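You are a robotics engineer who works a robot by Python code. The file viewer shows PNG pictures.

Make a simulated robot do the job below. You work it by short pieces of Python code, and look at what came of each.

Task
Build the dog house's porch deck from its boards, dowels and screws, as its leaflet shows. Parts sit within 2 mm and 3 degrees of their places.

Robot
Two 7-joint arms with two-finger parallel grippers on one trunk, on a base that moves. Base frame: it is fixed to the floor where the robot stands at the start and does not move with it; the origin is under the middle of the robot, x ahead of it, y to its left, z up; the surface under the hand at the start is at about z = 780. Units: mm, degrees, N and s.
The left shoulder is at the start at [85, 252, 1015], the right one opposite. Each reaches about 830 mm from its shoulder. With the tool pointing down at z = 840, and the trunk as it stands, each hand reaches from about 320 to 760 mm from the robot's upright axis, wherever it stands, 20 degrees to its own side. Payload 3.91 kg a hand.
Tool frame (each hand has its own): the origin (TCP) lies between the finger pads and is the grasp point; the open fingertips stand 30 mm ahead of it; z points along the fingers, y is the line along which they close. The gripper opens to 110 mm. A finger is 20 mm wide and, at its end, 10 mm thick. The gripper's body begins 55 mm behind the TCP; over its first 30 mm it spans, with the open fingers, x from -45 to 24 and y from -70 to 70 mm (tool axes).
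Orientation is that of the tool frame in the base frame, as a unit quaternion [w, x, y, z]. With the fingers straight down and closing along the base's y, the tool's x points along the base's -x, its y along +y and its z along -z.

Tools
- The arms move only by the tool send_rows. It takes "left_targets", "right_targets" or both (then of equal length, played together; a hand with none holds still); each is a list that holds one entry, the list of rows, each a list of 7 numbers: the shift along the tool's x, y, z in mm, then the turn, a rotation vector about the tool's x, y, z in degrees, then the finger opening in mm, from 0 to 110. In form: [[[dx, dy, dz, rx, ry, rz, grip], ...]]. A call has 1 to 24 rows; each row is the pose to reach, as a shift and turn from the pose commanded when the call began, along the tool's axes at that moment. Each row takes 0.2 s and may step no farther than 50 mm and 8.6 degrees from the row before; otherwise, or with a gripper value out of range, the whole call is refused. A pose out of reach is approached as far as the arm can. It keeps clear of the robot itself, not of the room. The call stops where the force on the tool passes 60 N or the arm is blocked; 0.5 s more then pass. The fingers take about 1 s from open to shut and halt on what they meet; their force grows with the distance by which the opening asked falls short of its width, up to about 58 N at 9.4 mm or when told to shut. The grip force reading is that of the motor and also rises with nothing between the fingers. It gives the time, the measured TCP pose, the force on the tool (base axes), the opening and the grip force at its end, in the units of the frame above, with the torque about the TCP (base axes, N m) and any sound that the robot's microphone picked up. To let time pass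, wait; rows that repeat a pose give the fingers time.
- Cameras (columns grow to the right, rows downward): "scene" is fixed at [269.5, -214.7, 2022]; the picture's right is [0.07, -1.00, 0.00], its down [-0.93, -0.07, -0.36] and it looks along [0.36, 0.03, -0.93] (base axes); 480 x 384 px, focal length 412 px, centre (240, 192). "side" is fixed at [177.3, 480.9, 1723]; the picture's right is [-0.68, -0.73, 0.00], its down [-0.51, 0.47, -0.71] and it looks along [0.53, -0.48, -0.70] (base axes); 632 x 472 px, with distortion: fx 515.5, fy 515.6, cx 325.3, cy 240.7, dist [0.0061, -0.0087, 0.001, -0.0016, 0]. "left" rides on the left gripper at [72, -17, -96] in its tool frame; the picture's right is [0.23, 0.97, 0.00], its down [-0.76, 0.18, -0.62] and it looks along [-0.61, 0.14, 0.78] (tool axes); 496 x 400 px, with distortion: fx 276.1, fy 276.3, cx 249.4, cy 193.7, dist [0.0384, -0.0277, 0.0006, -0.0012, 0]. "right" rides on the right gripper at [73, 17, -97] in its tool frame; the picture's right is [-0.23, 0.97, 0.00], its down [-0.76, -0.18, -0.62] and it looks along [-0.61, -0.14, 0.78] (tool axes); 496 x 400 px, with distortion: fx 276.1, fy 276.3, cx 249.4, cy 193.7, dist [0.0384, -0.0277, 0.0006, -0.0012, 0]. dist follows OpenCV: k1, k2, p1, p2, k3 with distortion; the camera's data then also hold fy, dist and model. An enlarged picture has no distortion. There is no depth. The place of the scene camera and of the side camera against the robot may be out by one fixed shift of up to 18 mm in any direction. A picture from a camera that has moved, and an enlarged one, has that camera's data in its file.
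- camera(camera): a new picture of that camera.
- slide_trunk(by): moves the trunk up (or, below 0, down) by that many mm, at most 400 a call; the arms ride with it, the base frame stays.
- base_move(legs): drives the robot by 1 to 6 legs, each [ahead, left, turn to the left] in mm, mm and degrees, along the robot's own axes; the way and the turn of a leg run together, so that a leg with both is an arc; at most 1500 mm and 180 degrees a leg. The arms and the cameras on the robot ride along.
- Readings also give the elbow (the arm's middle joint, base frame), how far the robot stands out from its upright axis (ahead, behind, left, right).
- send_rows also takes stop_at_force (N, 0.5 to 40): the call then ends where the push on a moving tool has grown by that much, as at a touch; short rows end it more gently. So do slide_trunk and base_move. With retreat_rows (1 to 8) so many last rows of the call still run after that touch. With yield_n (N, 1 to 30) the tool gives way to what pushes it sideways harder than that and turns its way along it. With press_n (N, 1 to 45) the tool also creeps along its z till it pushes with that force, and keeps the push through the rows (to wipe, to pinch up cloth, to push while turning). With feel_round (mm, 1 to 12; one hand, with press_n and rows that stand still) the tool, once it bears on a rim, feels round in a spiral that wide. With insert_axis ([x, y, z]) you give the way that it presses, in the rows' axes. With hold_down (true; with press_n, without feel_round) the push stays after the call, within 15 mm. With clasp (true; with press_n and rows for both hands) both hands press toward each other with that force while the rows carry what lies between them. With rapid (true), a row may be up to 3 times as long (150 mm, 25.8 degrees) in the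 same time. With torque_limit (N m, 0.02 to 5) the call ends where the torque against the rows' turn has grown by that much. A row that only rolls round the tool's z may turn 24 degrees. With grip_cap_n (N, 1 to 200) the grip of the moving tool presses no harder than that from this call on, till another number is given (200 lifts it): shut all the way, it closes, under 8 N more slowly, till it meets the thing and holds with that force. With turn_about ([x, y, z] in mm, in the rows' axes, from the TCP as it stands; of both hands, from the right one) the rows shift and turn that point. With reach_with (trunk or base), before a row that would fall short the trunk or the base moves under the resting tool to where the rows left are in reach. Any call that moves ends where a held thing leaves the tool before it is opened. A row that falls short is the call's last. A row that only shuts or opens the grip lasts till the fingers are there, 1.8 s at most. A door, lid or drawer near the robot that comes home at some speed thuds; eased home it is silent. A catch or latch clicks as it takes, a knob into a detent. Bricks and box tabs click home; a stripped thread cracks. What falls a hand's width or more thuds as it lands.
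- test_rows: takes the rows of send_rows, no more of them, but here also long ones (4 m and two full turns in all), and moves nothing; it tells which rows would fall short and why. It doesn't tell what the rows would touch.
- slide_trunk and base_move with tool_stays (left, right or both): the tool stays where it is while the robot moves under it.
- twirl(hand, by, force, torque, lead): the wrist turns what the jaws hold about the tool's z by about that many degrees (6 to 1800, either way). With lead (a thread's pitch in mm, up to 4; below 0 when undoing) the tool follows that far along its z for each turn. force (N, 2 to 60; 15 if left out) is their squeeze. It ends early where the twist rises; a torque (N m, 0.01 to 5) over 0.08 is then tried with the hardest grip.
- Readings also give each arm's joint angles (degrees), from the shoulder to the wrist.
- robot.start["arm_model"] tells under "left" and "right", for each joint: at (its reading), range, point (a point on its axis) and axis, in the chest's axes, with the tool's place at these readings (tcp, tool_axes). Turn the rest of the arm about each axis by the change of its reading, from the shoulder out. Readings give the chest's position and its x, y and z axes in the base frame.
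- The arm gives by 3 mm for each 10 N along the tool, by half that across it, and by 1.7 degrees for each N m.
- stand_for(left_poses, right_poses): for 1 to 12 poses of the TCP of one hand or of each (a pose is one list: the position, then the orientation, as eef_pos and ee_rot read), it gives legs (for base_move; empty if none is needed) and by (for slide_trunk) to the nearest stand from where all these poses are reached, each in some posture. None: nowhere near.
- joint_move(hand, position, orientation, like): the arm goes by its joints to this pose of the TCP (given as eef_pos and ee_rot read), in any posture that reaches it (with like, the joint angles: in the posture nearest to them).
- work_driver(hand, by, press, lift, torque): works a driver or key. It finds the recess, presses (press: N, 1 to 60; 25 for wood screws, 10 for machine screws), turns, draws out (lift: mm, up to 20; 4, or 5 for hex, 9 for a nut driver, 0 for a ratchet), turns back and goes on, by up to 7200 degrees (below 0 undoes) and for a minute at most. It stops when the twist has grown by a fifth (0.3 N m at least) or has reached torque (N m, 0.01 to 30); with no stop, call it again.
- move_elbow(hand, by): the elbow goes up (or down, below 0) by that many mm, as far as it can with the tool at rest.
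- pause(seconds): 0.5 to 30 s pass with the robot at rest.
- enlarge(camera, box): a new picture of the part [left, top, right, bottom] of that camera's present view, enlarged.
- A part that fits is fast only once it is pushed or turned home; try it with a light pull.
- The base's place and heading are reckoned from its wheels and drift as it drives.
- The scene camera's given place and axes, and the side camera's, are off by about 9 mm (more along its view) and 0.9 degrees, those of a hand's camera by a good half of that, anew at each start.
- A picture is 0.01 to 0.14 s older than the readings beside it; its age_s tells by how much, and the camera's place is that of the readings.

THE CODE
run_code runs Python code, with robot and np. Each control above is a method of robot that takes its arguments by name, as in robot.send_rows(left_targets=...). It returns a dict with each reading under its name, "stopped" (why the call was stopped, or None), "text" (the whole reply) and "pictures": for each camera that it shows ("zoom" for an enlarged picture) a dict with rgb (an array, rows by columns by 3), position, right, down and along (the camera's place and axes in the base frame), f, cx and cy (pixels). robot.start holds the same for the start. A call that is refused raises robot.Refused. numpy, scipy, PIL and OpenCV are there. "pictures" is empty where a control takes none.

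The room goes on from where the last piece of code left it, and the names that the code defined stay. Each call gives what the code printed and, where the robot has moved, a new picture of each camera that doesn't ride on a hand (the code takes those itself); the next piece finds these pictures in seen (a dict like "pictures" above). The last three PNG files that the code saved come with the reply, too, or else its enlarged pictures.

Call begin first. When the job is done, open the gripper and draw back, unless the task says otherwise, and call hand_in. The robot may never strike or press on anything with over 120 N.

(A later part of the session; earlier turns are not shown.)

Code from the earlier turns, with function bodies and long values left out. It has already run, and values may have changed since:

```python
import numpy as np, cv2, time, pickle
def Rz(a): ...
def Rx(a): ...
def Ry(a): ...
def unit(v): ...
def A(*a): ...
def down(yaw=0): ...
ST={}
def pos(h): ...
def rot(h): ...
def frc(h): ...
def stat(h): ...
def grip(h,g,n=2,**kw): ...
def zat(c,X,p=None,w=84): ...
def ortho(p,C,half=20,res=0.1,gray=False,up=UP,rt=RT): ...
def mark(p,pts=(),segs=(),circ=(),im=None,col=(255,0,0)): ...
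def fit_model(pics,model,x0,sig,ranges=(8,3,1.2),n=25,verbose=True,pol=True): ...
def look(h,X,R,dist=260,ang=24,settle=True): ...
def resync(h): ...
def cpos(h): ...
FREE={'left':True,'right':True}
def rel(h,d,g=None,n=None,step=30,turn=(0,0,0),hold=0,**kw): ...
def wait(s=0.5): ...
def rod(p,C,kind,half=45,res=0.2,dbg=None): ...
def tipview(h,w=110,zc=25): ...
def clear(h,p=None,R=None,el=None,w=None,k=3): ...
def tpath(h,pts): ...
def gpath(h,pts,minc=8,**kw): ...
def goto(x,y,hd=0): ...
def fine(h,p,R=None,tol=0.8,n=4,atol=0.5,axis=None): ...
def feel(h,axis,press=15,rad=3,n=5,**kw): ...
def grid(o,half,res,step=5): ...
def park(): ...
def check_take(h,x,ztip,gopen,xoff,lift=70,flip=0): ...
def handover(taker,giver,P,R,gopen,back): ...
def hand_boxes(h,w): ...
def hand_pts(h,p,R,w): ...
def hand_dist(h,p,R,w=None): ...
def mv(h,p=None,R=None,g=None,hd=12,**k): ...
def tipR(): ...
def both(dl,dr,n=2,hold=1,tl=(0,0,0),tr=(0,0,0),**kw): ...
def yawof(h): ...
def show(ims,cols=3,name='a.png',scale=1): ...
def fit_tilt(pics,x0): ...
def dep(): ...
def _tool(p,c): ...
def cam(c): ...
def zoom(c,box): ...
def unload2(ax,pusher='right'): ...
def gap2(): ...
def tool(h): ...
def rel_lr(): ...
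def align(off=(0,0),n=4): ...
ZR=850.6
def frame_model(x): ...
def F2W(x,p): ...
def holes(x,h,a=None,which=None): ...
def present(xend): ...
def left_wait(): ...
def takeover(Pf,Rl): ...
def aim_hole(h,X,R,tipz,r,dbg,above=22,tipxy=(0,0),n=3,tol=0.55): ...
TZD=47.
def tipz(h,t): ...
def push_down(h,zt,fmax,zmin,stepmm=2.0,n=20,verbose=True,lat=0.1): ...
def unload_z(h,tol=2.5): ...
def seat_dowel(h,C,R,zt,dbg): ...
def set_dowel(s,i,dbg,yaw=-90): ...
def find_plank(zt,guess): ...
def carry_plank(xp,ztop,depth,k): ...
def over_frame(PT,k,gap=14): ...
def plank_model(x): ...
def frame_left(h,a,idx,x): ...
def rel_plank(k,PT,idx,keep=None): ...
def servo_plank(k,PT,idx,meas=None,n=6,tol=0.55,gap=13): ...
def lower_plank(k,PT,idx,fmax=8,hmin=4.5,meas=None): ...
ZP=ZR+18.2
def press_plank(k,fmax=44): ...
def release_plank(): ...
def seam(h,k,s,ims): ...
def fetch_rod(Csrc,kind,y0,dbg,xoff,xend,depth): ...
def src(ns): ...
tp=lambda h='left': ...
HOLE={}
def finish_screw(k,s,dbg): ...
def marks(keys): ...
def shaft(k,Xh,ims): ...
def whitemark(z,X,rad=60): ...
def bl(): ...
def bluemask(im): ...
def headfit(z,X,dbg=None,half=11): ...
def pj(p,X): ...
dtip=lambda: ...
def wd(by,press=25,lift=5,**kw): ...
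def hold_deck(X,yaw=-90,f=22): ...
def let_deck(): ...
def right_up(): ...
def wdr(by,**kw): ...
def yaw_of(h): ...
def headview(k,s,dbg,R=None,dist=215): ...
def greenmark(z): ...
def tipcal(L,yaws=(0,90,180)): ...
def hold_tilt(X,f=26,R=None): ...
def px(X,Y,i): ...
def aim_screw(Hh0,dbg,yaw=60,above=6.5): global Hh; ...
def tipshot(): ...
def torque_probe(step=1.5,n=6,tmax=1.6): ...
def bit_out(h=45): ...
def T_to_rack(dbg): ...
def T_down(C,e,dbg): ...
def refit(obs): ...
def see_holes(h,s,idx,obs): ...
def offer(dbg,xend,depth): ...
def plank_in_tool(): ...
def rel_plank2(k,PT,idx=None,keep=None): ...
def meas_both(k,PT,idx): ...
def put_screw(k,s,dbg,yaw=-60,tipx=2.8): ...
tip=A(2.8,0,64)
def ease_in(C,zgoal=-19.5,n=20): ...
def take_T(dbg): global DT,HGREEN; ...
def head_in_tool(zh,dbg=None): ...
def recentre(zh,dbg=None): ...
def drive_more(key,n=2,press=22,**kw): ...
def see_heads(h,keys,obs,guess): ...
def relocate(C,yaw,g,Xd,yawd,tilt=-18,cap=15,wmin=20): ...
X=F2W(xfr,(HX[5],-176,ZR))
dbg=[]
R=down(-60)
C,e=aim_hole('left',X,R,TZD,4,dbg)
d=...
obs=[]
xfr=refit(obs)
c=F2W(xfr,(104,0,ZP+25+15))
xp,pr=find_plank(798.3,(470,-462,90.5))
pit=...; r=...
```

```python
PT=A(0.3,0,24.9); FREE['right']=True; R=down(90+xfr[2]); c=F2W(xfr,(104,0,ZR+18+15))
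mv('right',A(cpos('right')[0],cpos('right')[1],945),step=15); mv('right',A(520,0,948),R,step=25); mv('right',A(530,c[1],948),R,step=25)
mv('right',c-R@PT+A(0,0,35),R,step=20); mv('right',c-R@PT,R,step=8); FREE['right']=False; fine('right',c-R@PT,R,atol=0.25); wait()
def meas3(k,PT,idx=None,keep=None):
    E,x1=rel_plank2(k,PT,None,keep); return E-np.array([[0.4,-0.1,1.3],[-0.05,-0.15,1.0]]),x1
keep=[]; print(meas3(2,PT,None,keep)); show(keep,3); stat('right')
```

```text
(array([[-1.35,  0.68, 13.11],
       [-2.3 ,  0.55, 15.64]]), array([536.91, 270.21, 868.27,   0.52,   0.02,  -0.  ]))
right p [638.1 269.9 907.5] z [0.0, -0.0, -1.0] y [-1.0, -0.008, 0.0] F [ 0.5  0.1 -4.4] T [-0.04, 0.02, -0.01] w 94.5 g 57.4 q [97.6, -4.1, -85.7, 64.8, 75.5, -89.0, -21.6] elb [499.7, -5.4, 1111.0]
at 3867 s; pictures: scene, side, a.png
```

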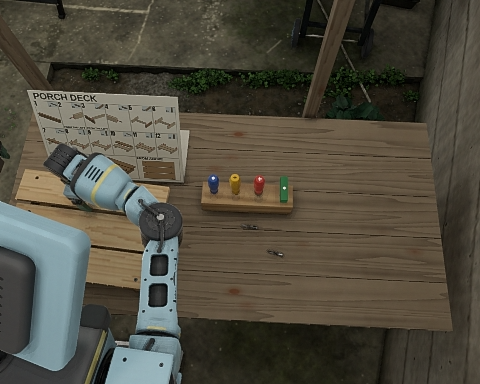

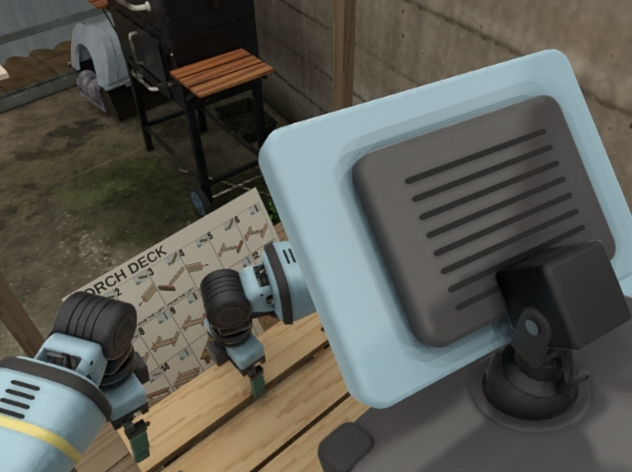

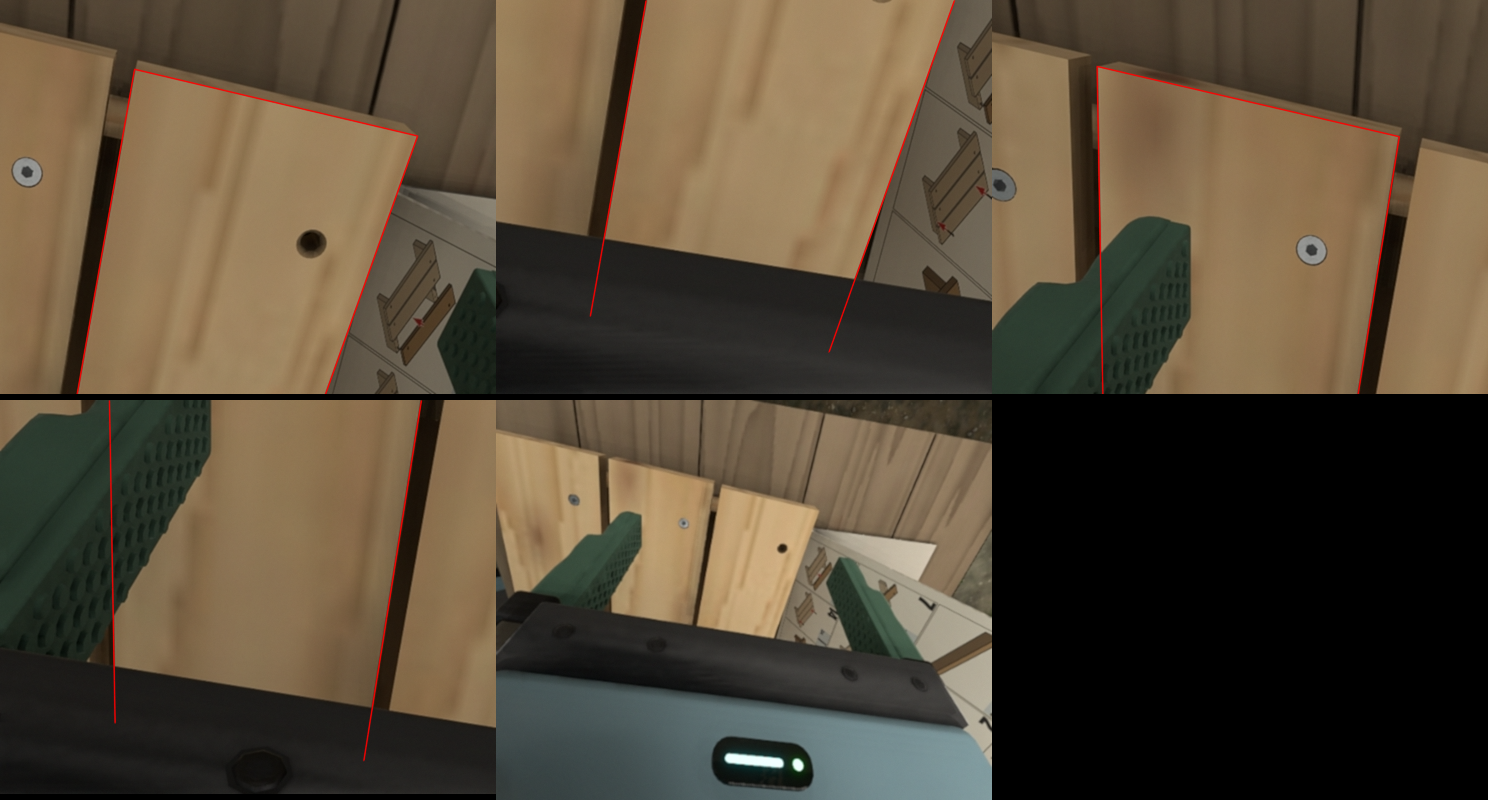

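```python
for it in range(6):
    E,_=meas3(2,PT); print(E[0],E[1],frc('right')); m=E.mean(0)
    if np.abs(m[:2]).max()<0.45 and abs(E[0,0]-E[1,0])<1.4: break
    dy=np.degrees((E[0,0]-E[1,0])/352)*(abs(E[0,0]-E[1,0])>1.3)
    rel('right',Rz(xfr[2])@A(-m[0],-m[1],np.clip(13-m[2],-1.5,1.5))*0.7,turn=(0,0,dy*0.5),n=1,hold=1); wait()
E=lower_plank(2,PT,None,fmax=1,hmin=7.3,meas=meas3); stat('right')
```

```text
[-1.35  0.67 13.1 ] [-2.3   0.54 15.68] [ 0.5  0.1 -4.4]
[-0.84 -0.45 12.48] [-1.86 -0.59 14.81] [ 0.4  0.9 -3.8]
[ 0.05  0.78 11.17] [-0.9   0.64 13.73] [-0.5 -0.4 -3.5]
[ 0.68  0.59 12.41] [-0.37  0.44 14.22] [ 0.6 -0.6 -4.7]
[ 0.31 -0.8  11.86] [-0.8  -0.96 13.97] [-0.1  0.8 -3.5]
[ 0.37  0.25 12.63] [-0.69  0.1  14.57] [ 0.1  0.4 -3.2]
L [ 0.37  0.25 12.63] R [-0.69  0.1  14.57] [ 0.1  0.4 -3.2] [-0.02, -0.02, 0.01]
L [ 0.71  0.2  10.84] R [-0.4   0.04 12.75] [ 0.9 -0.3 -4.2] [0.0, 0.0, -0.03]
L [0.75 1.15 8.15] R [-0.27  1.01 10.67] [-0.1  0.3 -3. ] [-0.03, 0.03, 0.0]
L [0.91 1.11 6.92] R [-0.04  0.98  9.81] [ 0.9 -0.4 -3.9] [0.02, -0.01, 0.02]
L [0.94 1.07 6.07] R [0.34 0.98 8.36] [ 0.  -0.1 -3.8] [0.06, 0.03, -0.02]
right p [641.4 269.8 901.8] z [-0.001, 0.001, -1.0] y [-1.0, -0.008, 0.001] F [ 0.  -0.1 -3.8] T [0.06, 0.03, -0.02] w 94.5 g 57.7 q [96.9, -4.4, -85.8, 63.5, 74.9, -88.3, -22.5] elb [497.4, -4.4, 1109.8]
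at 3878 s; pictures: scene, side, 4273_zoom.png, 4274_zoom.png, 4275_zoom.png
```

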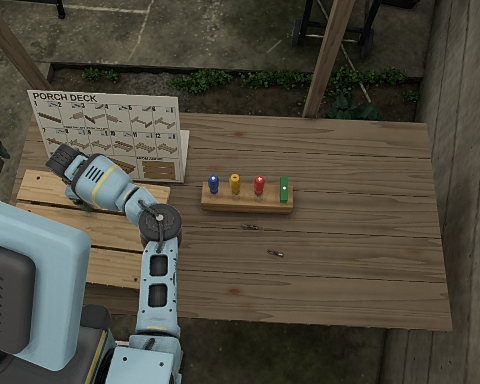

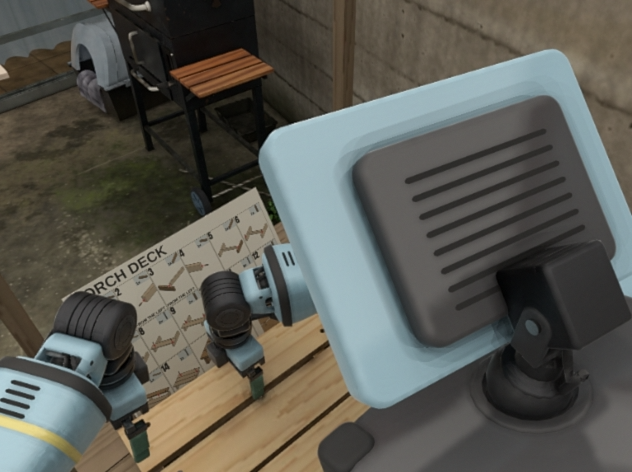

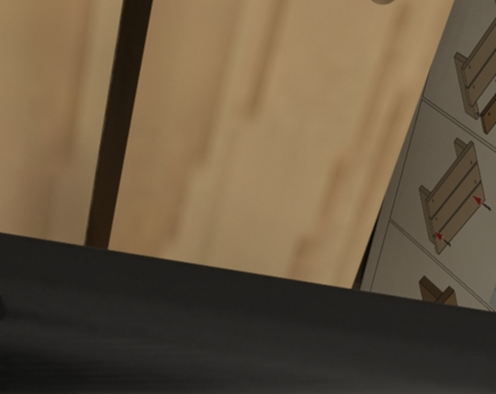

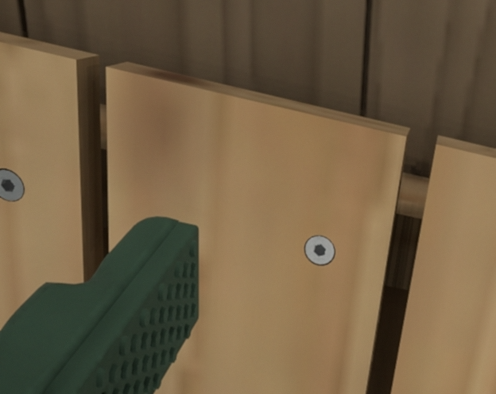

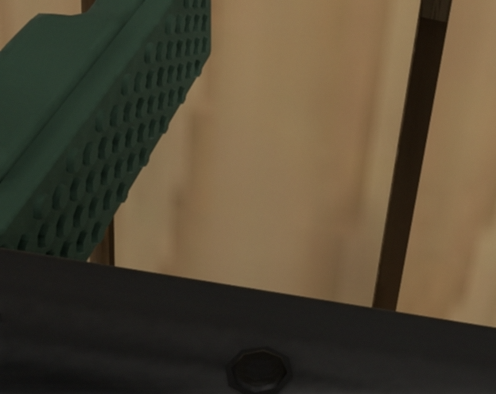

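```python
rel('right',A(-0.5,-0.8,-0.3),n=1,hold=1); wait()
for i in range(6):
    E,_=meas3(2,PT); print(E[0],E[1],frc('right'),ST['right_wrist_torque'],pos('right'))
    if frc('right')[2]>0.5 or E[:,2].mean()<4.5: break
    rel('right',A(0,0,-1),n=1,hold=1); wait()
keep=[]; meas3(2,PT,None,keep); show(keep[:2])
```

```text
[0.03 0.05 5.88] [-0.48 -0.03  8.43] [ 0.4 -0.7 -3. ] [0.06, -0.02, 0.02] [639.9 269.5 900.2]
[0.04 0.03 5.72] [0.48 0.08 7.48] [ 1.4 -0.6 -1.2] [0.15, -0.03, 0.1] [640.9 268.9 899.6]
[-0.01 -0.01  5.41] [0.44 0.04 7.02] [2.7 0.  1.2] [0.12, -0.09, 0.1] [640.9 269.  899.3]
at 3881 s; pictures: scene, side, a.png
```

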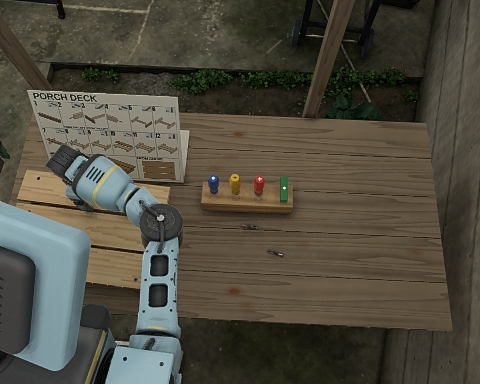

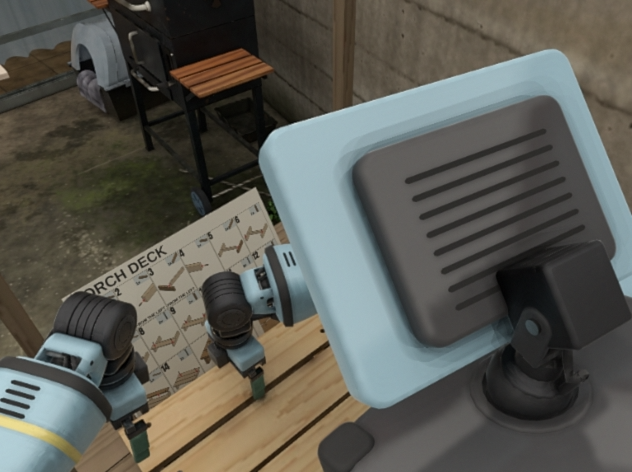

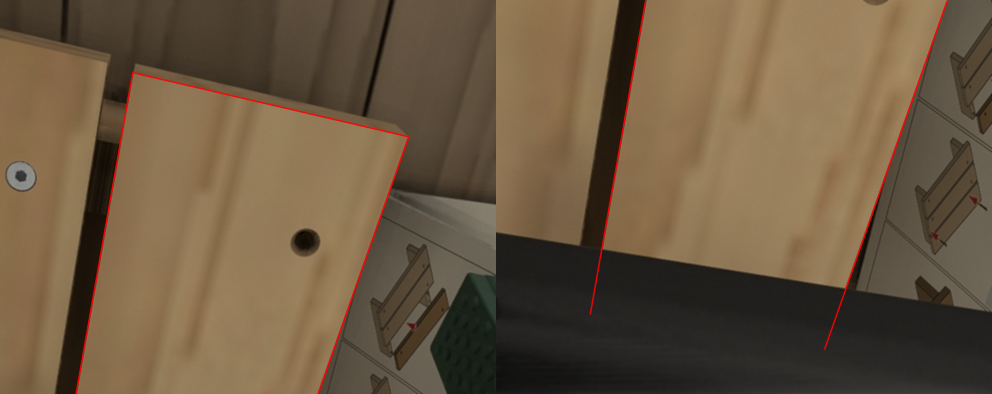

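```python
release_plank(); press_plank(2)
ims=[]
gpath('right',[(A(560,60,1000),down(90)),(A(520,-80,1010),down(45))],g=100)
mv('left',A(610,475,1030),down(-90+xfr[2])@Ry(8),g=110); wait()
pg,Rg=tool('right'); PTv=Rg.T@(F2W(xfr,(104,0,ZP))-pg)
a=cam('left'); R0=Rz(xfr[2]); xs=[]
for k in range(3):
    c0=F2W(xfr,(-104+104*k,0,ZP))
    if k>0:
        pics=[zat('left',c0+R0@A(0,190,0),a,170),zat('left',c0+R0@A(0,90,0),a,150)]
        xs.append(fit_model(pics,plank_model,[*c0,xfr[2],0,0],(5,5,5,2,1,.01),ranges=(3,1.5,.8),verbose=False)); print(xs[-1])
mv('left',A(560,490,1020),down(-90),g=90)
X=F2W(xfr,(52,200,ZR+5)); look('left',X,Rz(xfr[2])@Rx(-45)@down(-90),270,ang=24); ims.append(zat('left',X,None,200)['rgb']*1.3); print(clear('left'))
left_wait()
show([np.rot90(i,2) for i in ims],2,scale=1.6)
```

```text
[(3.5, 5, 3.2, 4), (2.9, 7, 3.4, 7), (2.4, 9, 2.3, 9), (2.2, 10, 2.2, 11), (1.8, 10, 1.4, 12), (1.9, 14, 1.0, 15), (-0.4, 15, -0.4, 16), (-0.7, 18, -0.8, 18), (-0.8, 20, -0.9, 21), (-0.8, 26, -0.9, 22), (-0.8, 29, -1.0, 29), (-0.8, 33, -1.0, 34), (-0.8, 36, -1.0, 35), (-0.8, 41, -1.0, 40), (-0.9, 46, -1.0, 44), (-0.9, 45, -1.0, 45)] [-1.   4.1 44.7] [-1.7 -2.9 45.4]
at [ 519.4  -80.8 1009. ] elb [358.6, -343.5, 1161.4] [(119, 'blue', 'hand'), (121, 'yellow', 'hand'), (150, 'red', 'hand')]
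[534.57 271.07 868.04   0.48  -0.21  -0.  ]
[638.86 271.78 866.95   0.46  -0.11   0.  ]
[(202, 'leaflet', 'hand'), (642, 'rack', 'hand'), (654, 'blue', 'hand')]
at 3923 s; pictures: scene, side, a.png
```

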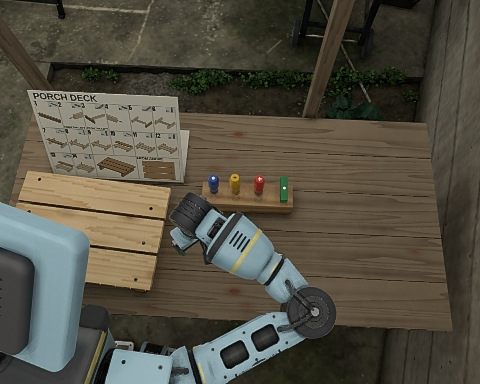

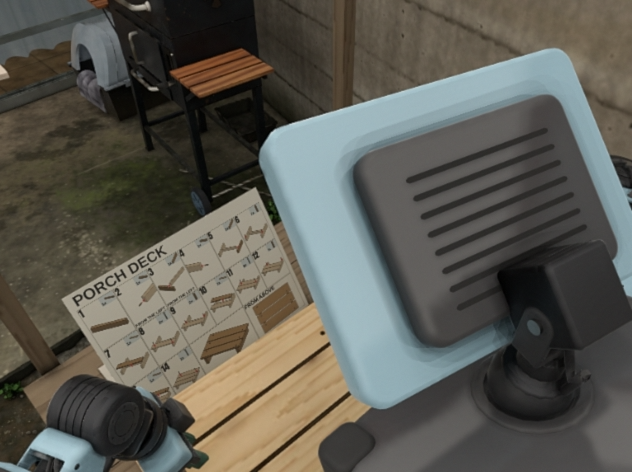

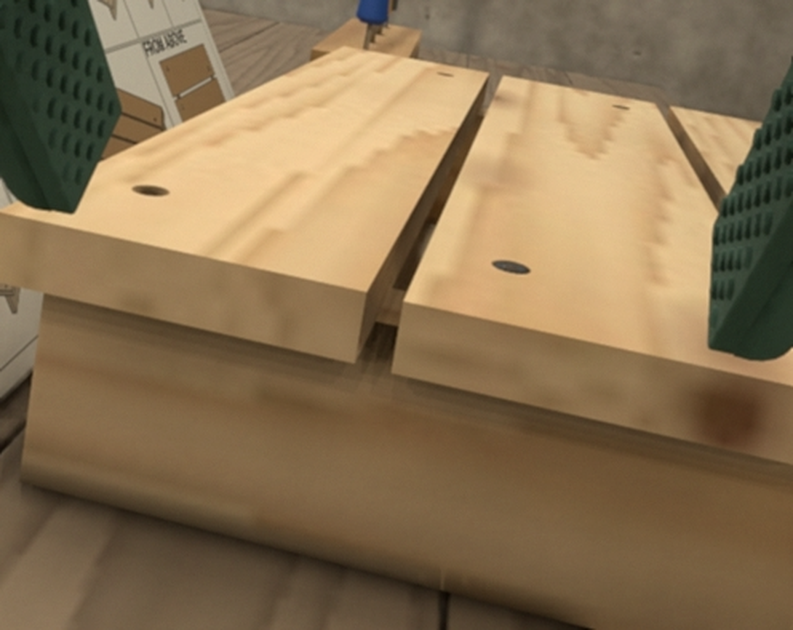

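```python
def endview(h,s,xc=52):
    X=F2W(xfr,(xc,220*s,ZP-9)); R0=Rz(xfr[2]); look(h,X,R0@Rx(-52*s)@down(-90*s),240,ang=22); print(clear(h),pos(h)); a=cam(h); z=zat(h,X,a,200)
    o=ortho(z,X,80,0.1,up=A(0,0,1.),rt=R0@A(-s,0,0)); print(unit(X-z['position'])); return grid(np.clip(o*1.3,0,255),80,0.1,10)[500:1100]
mv('left',A(560,520,1020),Rx(-20)@down(-90),g=100)
o1=endview('left',1); mv('left',A(560,520,1020),Rx(-20)@down(-90)); left_wait()
show([o1],1)
```

```text
[(191, 'leaflet', 'hand'), (638, 'rack', 'hand'), (650, 'blue', 'hand')] [578.7 598.5 923.8]
[ 0.09 -0.96 -0.27]
at 3929 s; pictures: scene, side, a.png
```

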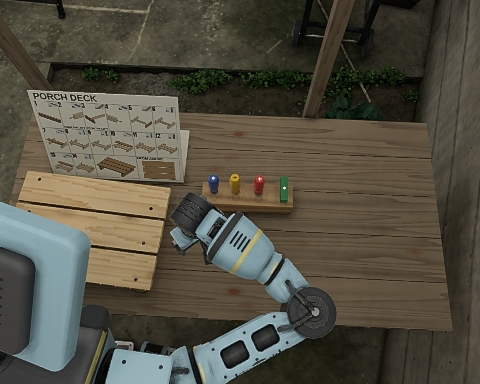

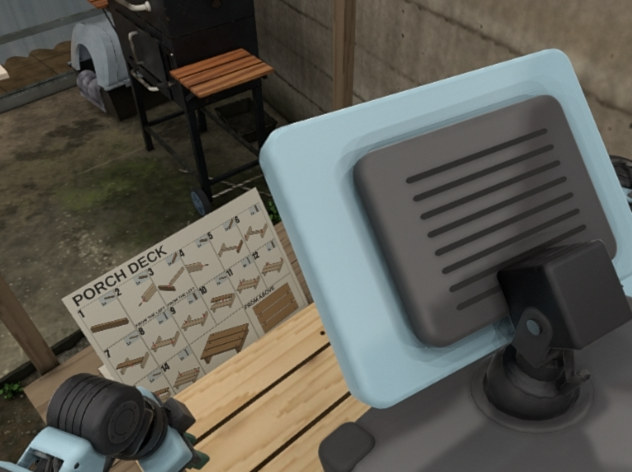

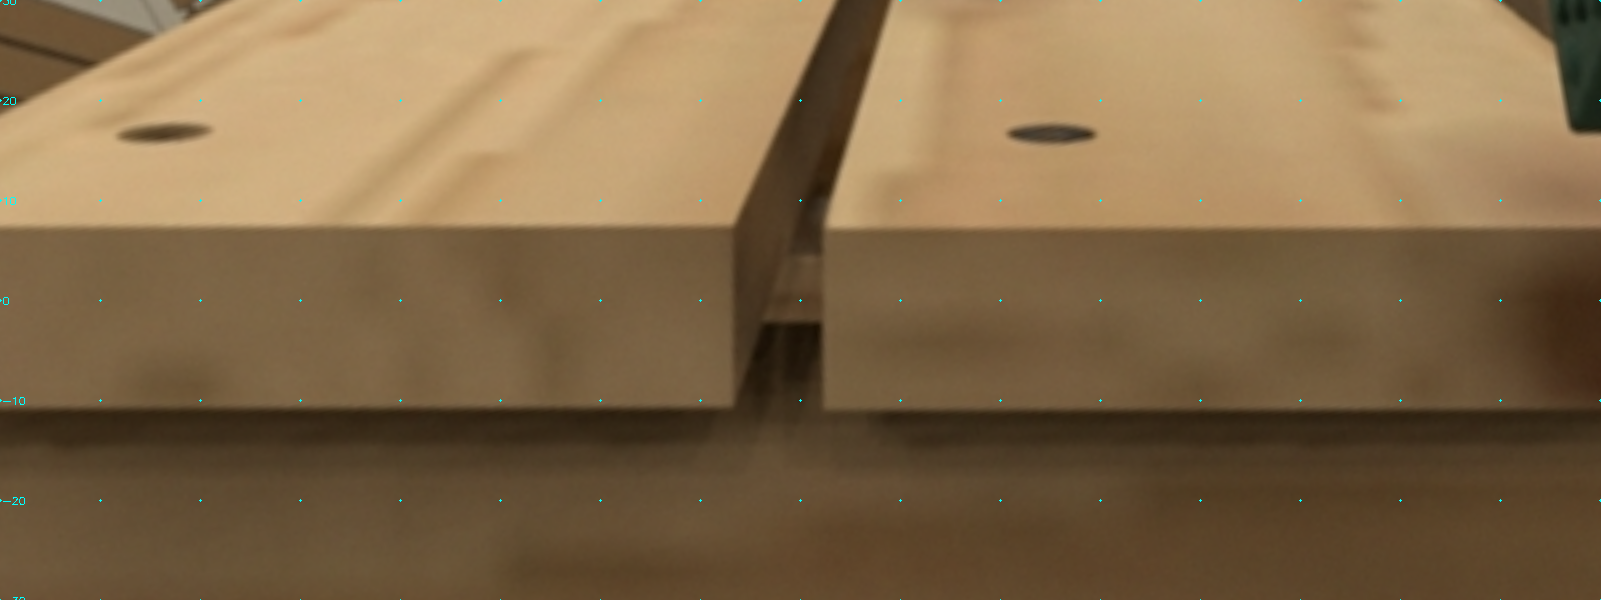

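```python
gpath('right',[(A(540,-190,985),down(0)),(A(560,-200,930),down(0))],g=70); wait(); a=cam('right'); dbg=[]
Cs=A(628,-198,784); z=zat('right',Cs,a,110); rs_=rod(z,Cs,'s',dbg=dbg); print(rs_)
o=ortho(z,rs_[0],35,0.1); dbg.append(grid(np.clip(o*1.4,0,255),35,0.1,5))
show([a]+dbg)
```

```text
at [ 558.7 -201.8  930.3] elb [299.5, -371.8, 1150.8] [(87, 'yellow', 'hand'), (89, 'red', 'hand'), (93, 'blue', 'hand')]
(array([ 629.11, -197.84,  784.  ]), array([-0.04,  1.  ,  0.  ]), np.float64(51.274442282476016), np.float64(4.9724577908697665))
at 3933 s; pictures: scene, side, a.png
```

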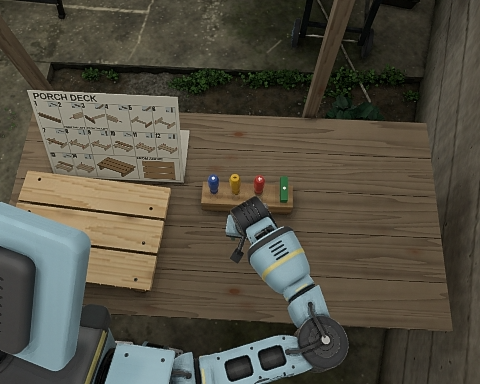

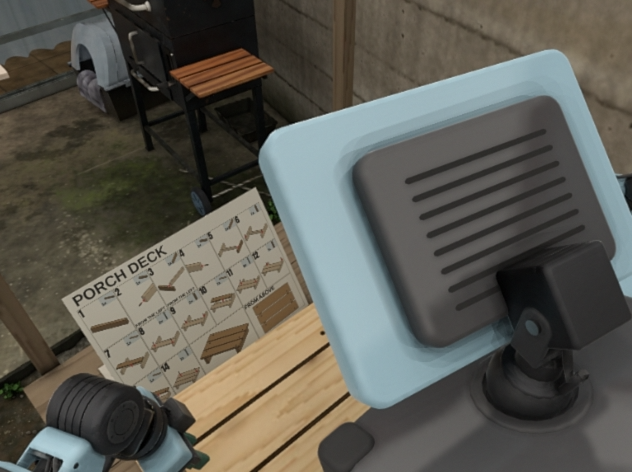

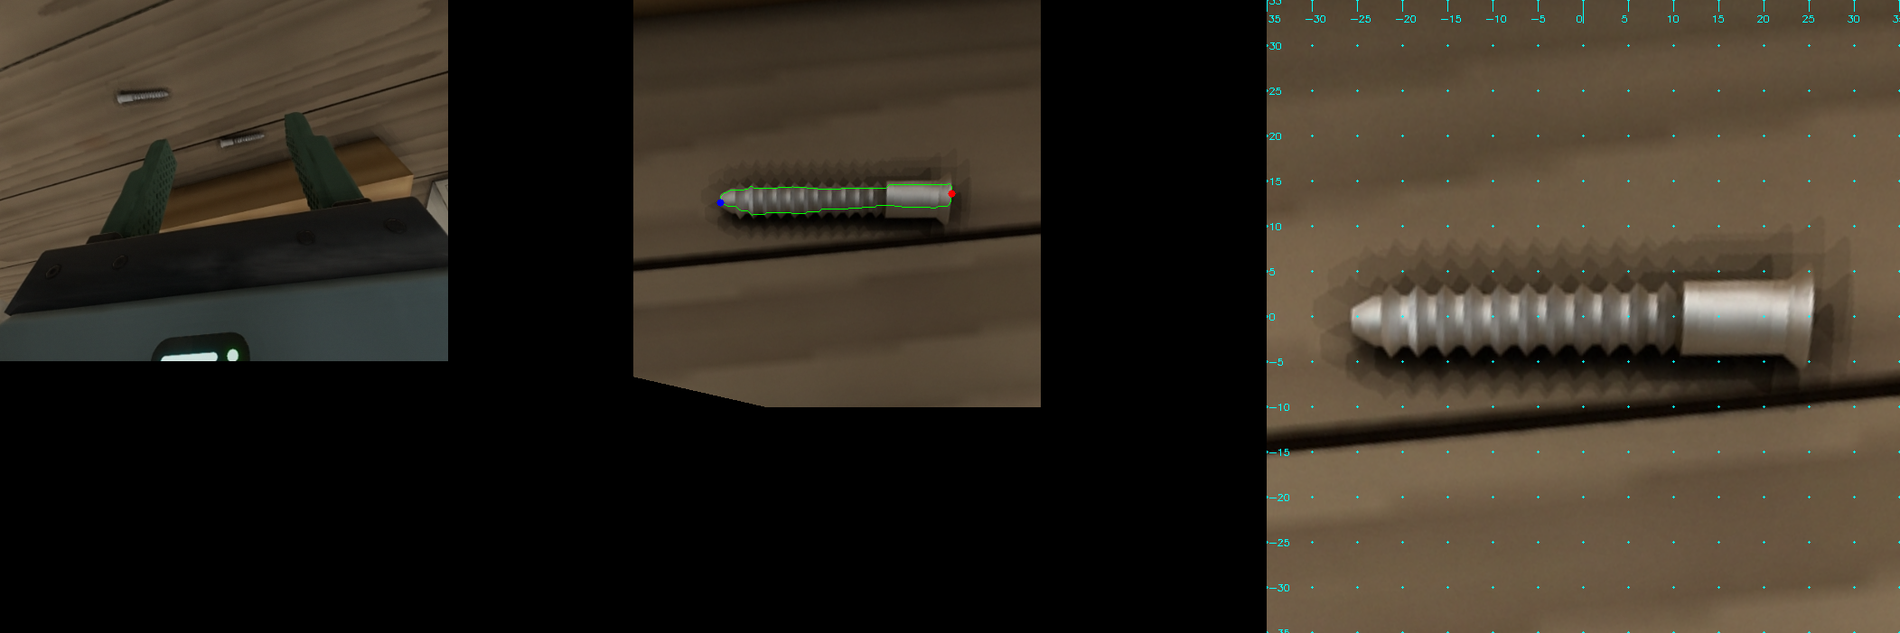

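```python
dbg=[]; relocate(rs_[0],0.5,64,(545,-140),-20,tilt=-12,cap=10,wmin=42); show(dbg)
```

```text
at [ 602.1 -196.5  900.4] elb [309.6, -364.6, 1136.7] [(54, 'yellow', 'hand'), (56, 'red', 'hand'), (58, 'T', 'hand')]
at [ 607.6 -197.6  840.9] elb [318.2, -355.2, 1112.6] [(31, 'T', 'hand'), (43, 'rack', 'hand'), (49, 'yellow', 'hand')]
[(14, 'T', 'hand'), (22, 'rack', 'hand'), (30, 'yellow', 'hand')]
touch 0.3764550698081166 True [(14, 'T', 'hand'), (22, 'rack', 'hand'), (28, 'yellow', 'hand')]
w 49.5 11.4
at [ 541.5 -139.1  857. ] elb [315.6, -357.9, 1110.1] [(86, 'blue', 'hand'), (95, 'rack', 'hand'), (108, 'yellow', 'hand')]
down 2.176455069808185
at 3956 s; pictures: scene, side, a.png
```

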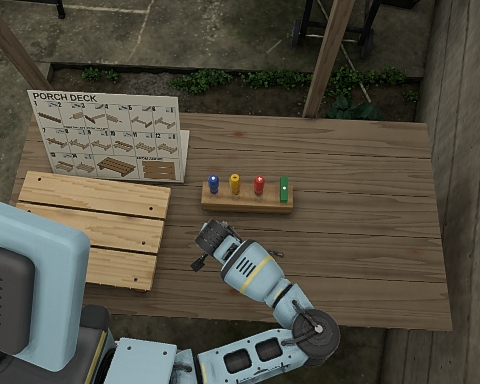

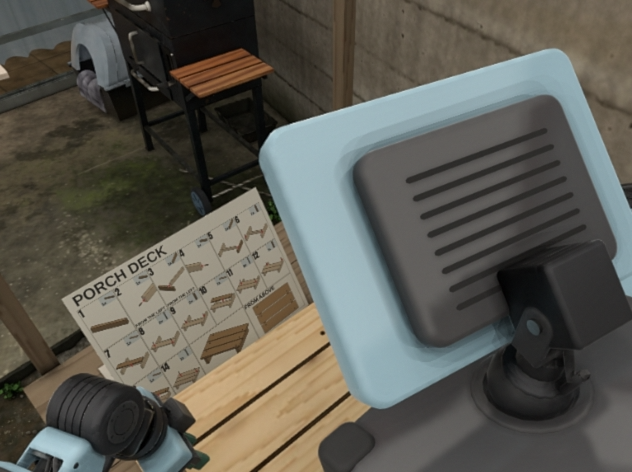

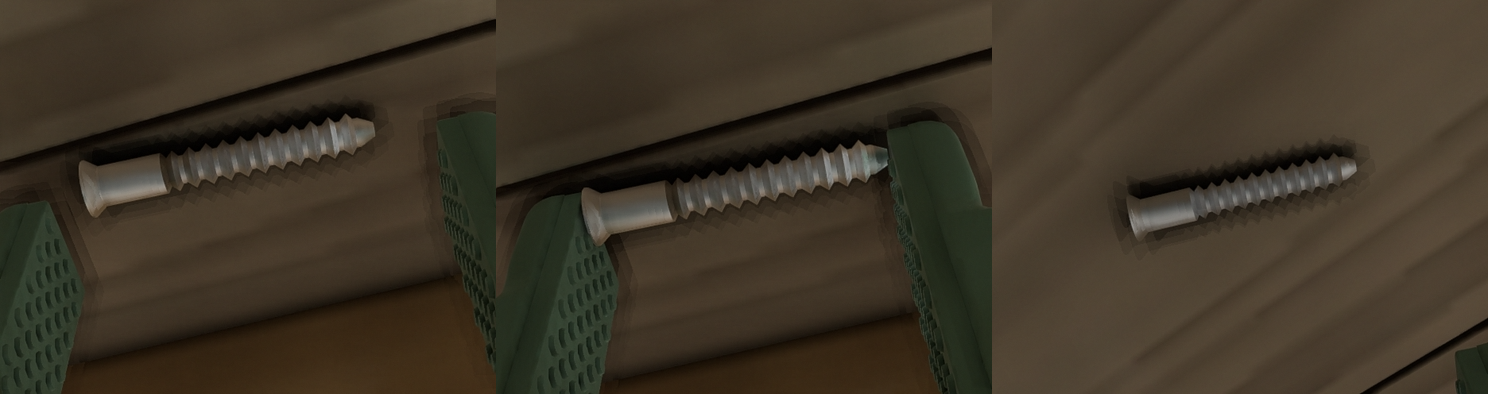

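```python
rel('right',A(0,0,60),step=30,g=26)
dbg=[]; Pf,Rl=fetch_rod(A(545,-140,784),'s',70,dbg,7,32,16); show(dbg); stat('left'); stat('right')
```

```text
at [ 543.8 -140.7  986. ] elb [329.3, -359.6, 1157.7] [(98, 'blue', 'hand'), (98, 'yellow', 'hand'), (117, 'red', 'hand')]
[ 544.33 -140.06  784.  ] [ 0.35  0.94 -0.  ] 69.51168439101497 [(63, 'yellow', 'hand'), (64, 'blue', 'hand'), (76, 'rack', 'hand')]
took right touch z 810.3 w 5.1 5.1 g 58.0 F [1.3 0.1 0.6]
left p [521.4 258.4 998.6] z [-0.0, -0.572, -0.82] y [1.0, -0.001, 0.0] F [ 0.2 -0.2  0.2] T [0.02, 0.02, -0.05] w 24.4 g 0.1 q [93.9, 44.7, -76.7, 123.9, 88.7, -63.6, -14.6] elb [422.2, 656.7, 1121.3]
right p [521.  194.2 953.1] z [0.0, 0.817, -0.576] y [1.0, -0.002, -0.003] F [0.2 0.3 0.6] T [0.0, -0.01, 0.01] w 5.1 g 58.1 q [65.4, 35.6, -60.0, 118.9, 78.5, -54.6, 155.3] elb [390.2, -233.1, 995.2]
at 3983 s; pictures: scene, side, a.png
```

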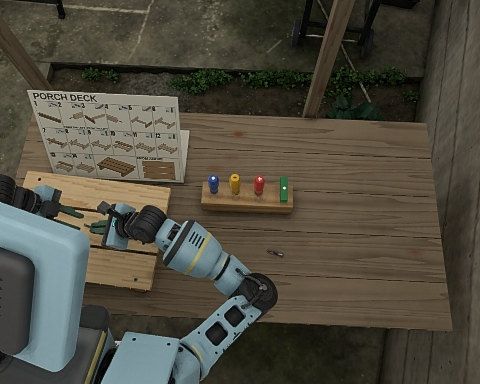

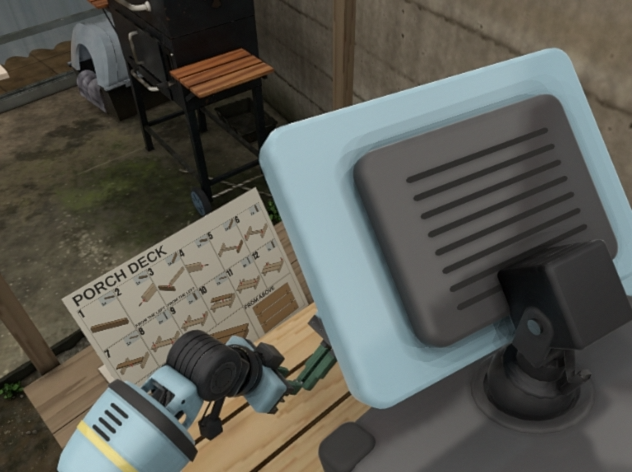

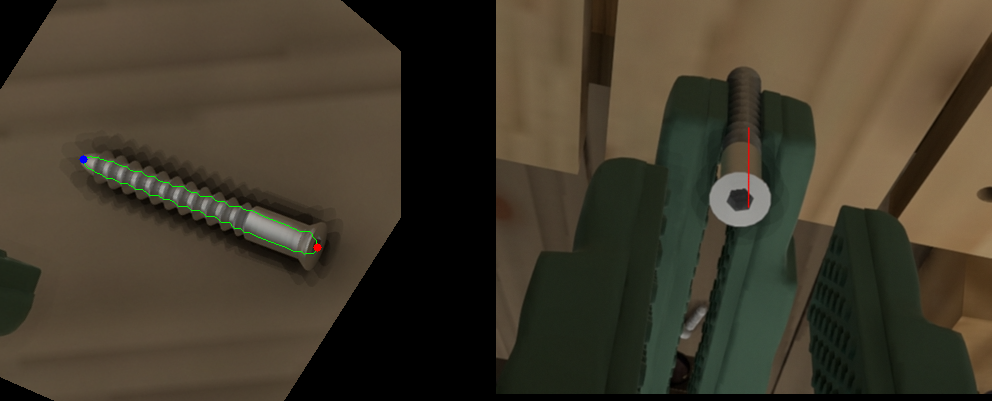

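```python
def put_screw(k,s,dbg,yaw=-60,tipx=3.0):
    global tip
    X=F2W(xfr,(-104+104*k+24*s,176*s,ZP)); R=down(yaw)@Ry(-2.5); tip=A(tipx,0,64)
    t=tpath('left',[(X+A(0,0,140),R),(X+A(0,0,35),R)]); assert t=='ok',t
    dbg.append(tipview('left',130,40))
    C,e=aim_hole('left',X,R,64,5.5,dbg,above=26,tipxy=(tipx,0)); HOLE[(k,s)]=C.copy()
    FREE['left']=False
    rel('left',e+A(0,0,-19),n=6); wait(); dbg.append(zat('left',C,None,84))
    d=C-tp(); rel('left',A(d[0],d[1],0)*0.6+A(0,0,-2),n=1,hold=1)
    r=rel('left',A(0,0,-8),n=8,stop_at_force=3); d=tp()-C; print(bool(r['stopped']),d,frc('left'))
    rel('left',A(-d[0],-d[1],0)*0.6,n=1,hold=1); wait(); dbg.append(zat('left',C+A(0,0,10),None,100))
    d=ease_in(C)
    dbg.append(zat('left',C+A(0,0,10),None,100))
    if d[2]>-19: print('NOT IN'); return False
    finish_screw(k,s,dbg); return True
takeover(Pf,Rl); mv('right',A(500,-170,1020),down(-20))
dbg=[]; mv('left',A(600,400,1020),down(-20)); ok=put_screw(2,1,dbg,yaw=-20); show(dbg)
```

```text
left w 8.6 [-0.7  0.   0.6] [0.1 0.6 0.1]
hole [661.61 446.68 868.8 ] 5.49 0.94 left to go [ 0.46 -0.68]
False [ 1.28 -1.82 -2.17] [ 0.1  0.2 -1. ]
[(-3.5, -0.2), (-6.2, 0.1), (-5.6, 0.4), (-8.9, 0.3), (-10.8, 0.0), (-11.8, 0.2), (-12.6, 0.0), (-12.9, -0.2), (-14.3, -0.1), (-17.2, 0.7), (-20.4, 0.7), (-20.2, 1.6), (-20.7, 6.2)] [ -0.65   0.1  -20.67] [-0.2 -0.3  6.2]
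at 4020 s; pictures: scene, side, a.png
```

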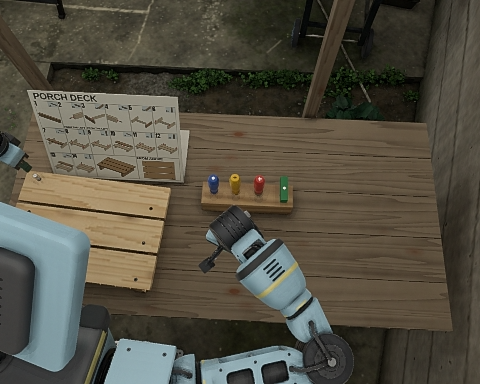

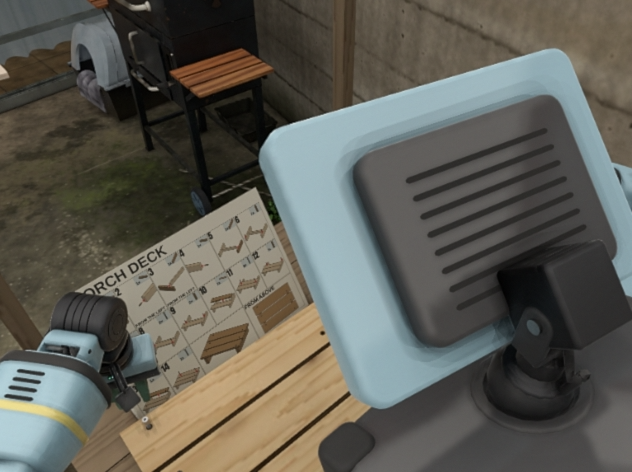

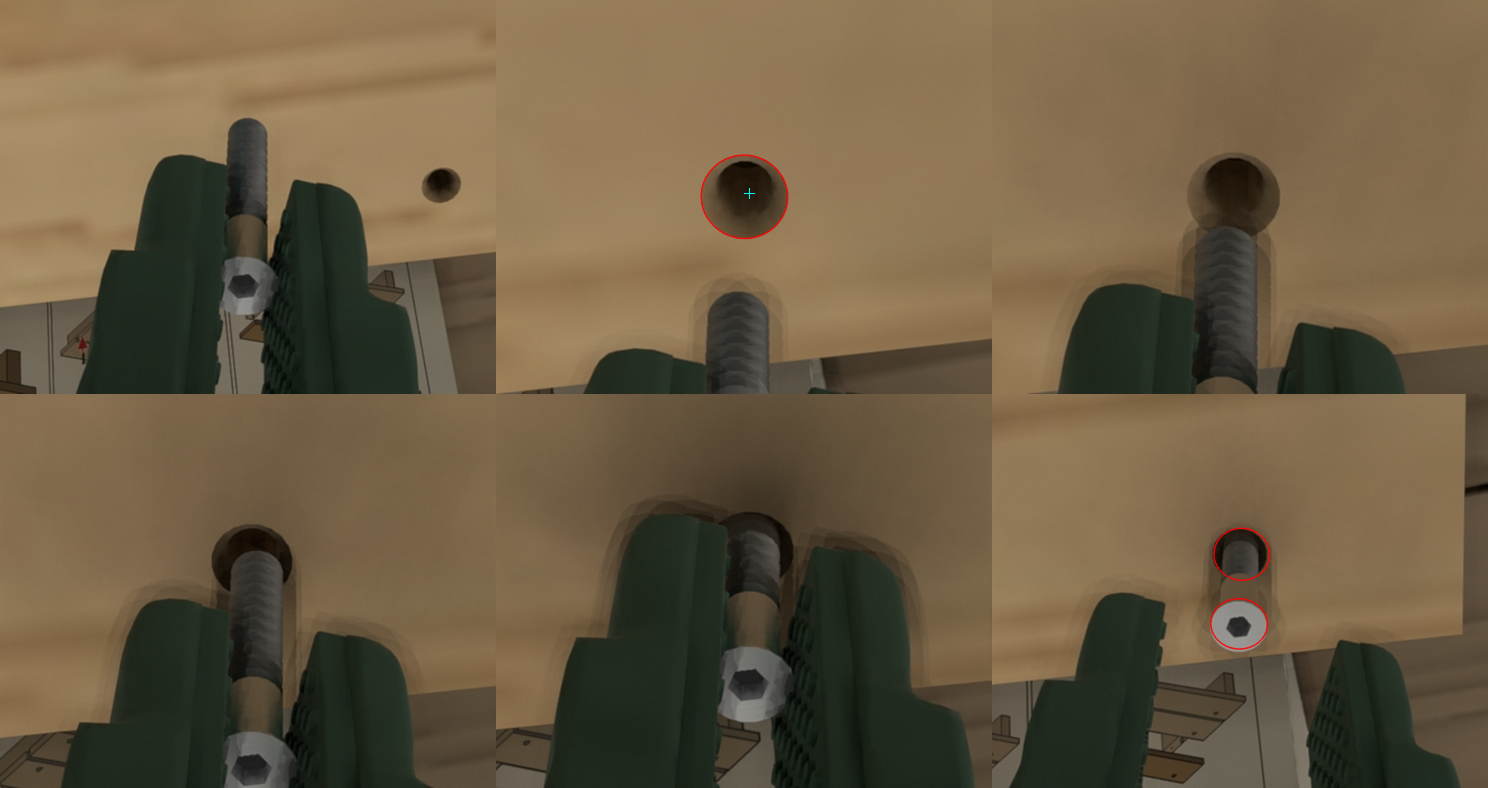

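```python
dbg=[]; Pf,Rl=fetch_rod(A(554,-286,784),'s',81,dbg,7,32,16); show(dbg)
```

```text
at [ 554.1 -286.7  984.7] elb [258.1, -383.7, 1159.4] [(97, 'red', 'hand'), (101, 'T', 'hand'), (132, 'yellow', 'hand')]
[ 555.68 -286.78  784.  ] [0.12 0.99 0.  ] 82.84434806684193 [(49, 'T', 'hand'), (68, 'red', 'hand'), (72, 'rack', 'hand')]
took right touch z 809.6 w 5.0 5.0 g 58.4 F [0.2 0.3 0.2]
at 4052 s; pictures: scene, side, a.png
```

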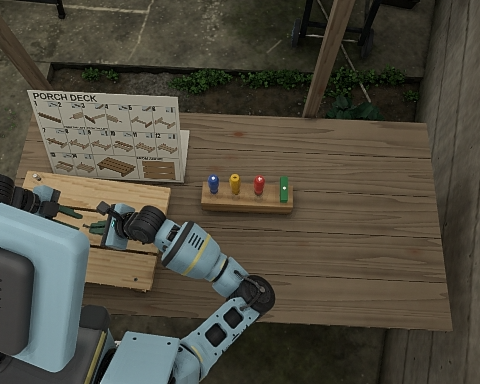

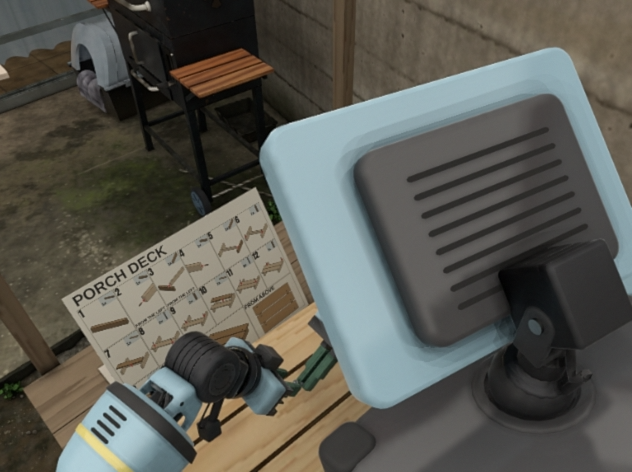

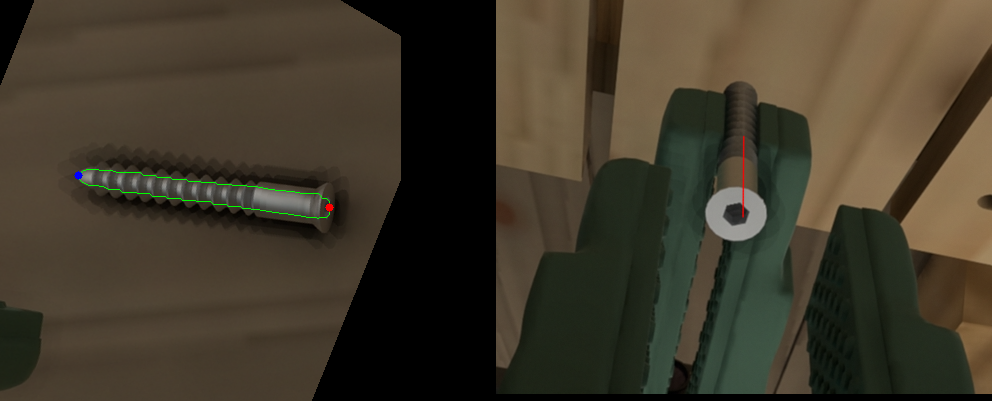

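```python
takeover(Pf,Rl); mv('right',A(500,-190,1020),down(-20))
dbg=[]; mv('left',A(570,220,1020),down(-70)); ok=put_screw(2,-1,dbg,yaw=-70); show(dbg)
```

```text
left w 8.5 [-1.  -0.3 -0.2] [-0.7 -0.7 -0.2]
hole [616.18  95.57 868.8 ] 5.43 0.93 left to go [-0.36 -0.25]
False [ 0.28 -0.7  -4.37] [-0.4  0.1 -0.1]
[(-5.3, -0.5), (-7.9, 0.5), (-7.8, -0.5), (-9.4, -0.3), (-12.4, -0.4), (-12.5, 0.1), (-15.7, -0.6), (-16.2, 1.7), (-18.2, -0.4), (-20.0, 1.1), (-20.8, 0.9), (-21.2, 2.5), (-21.5, 3.7), (-21.5, 6.2)] [  1.34  -1.96 -21.47] [ 0.3 -1.3  6.2]
at 4088 s; pictures: scene, side, a.png
```

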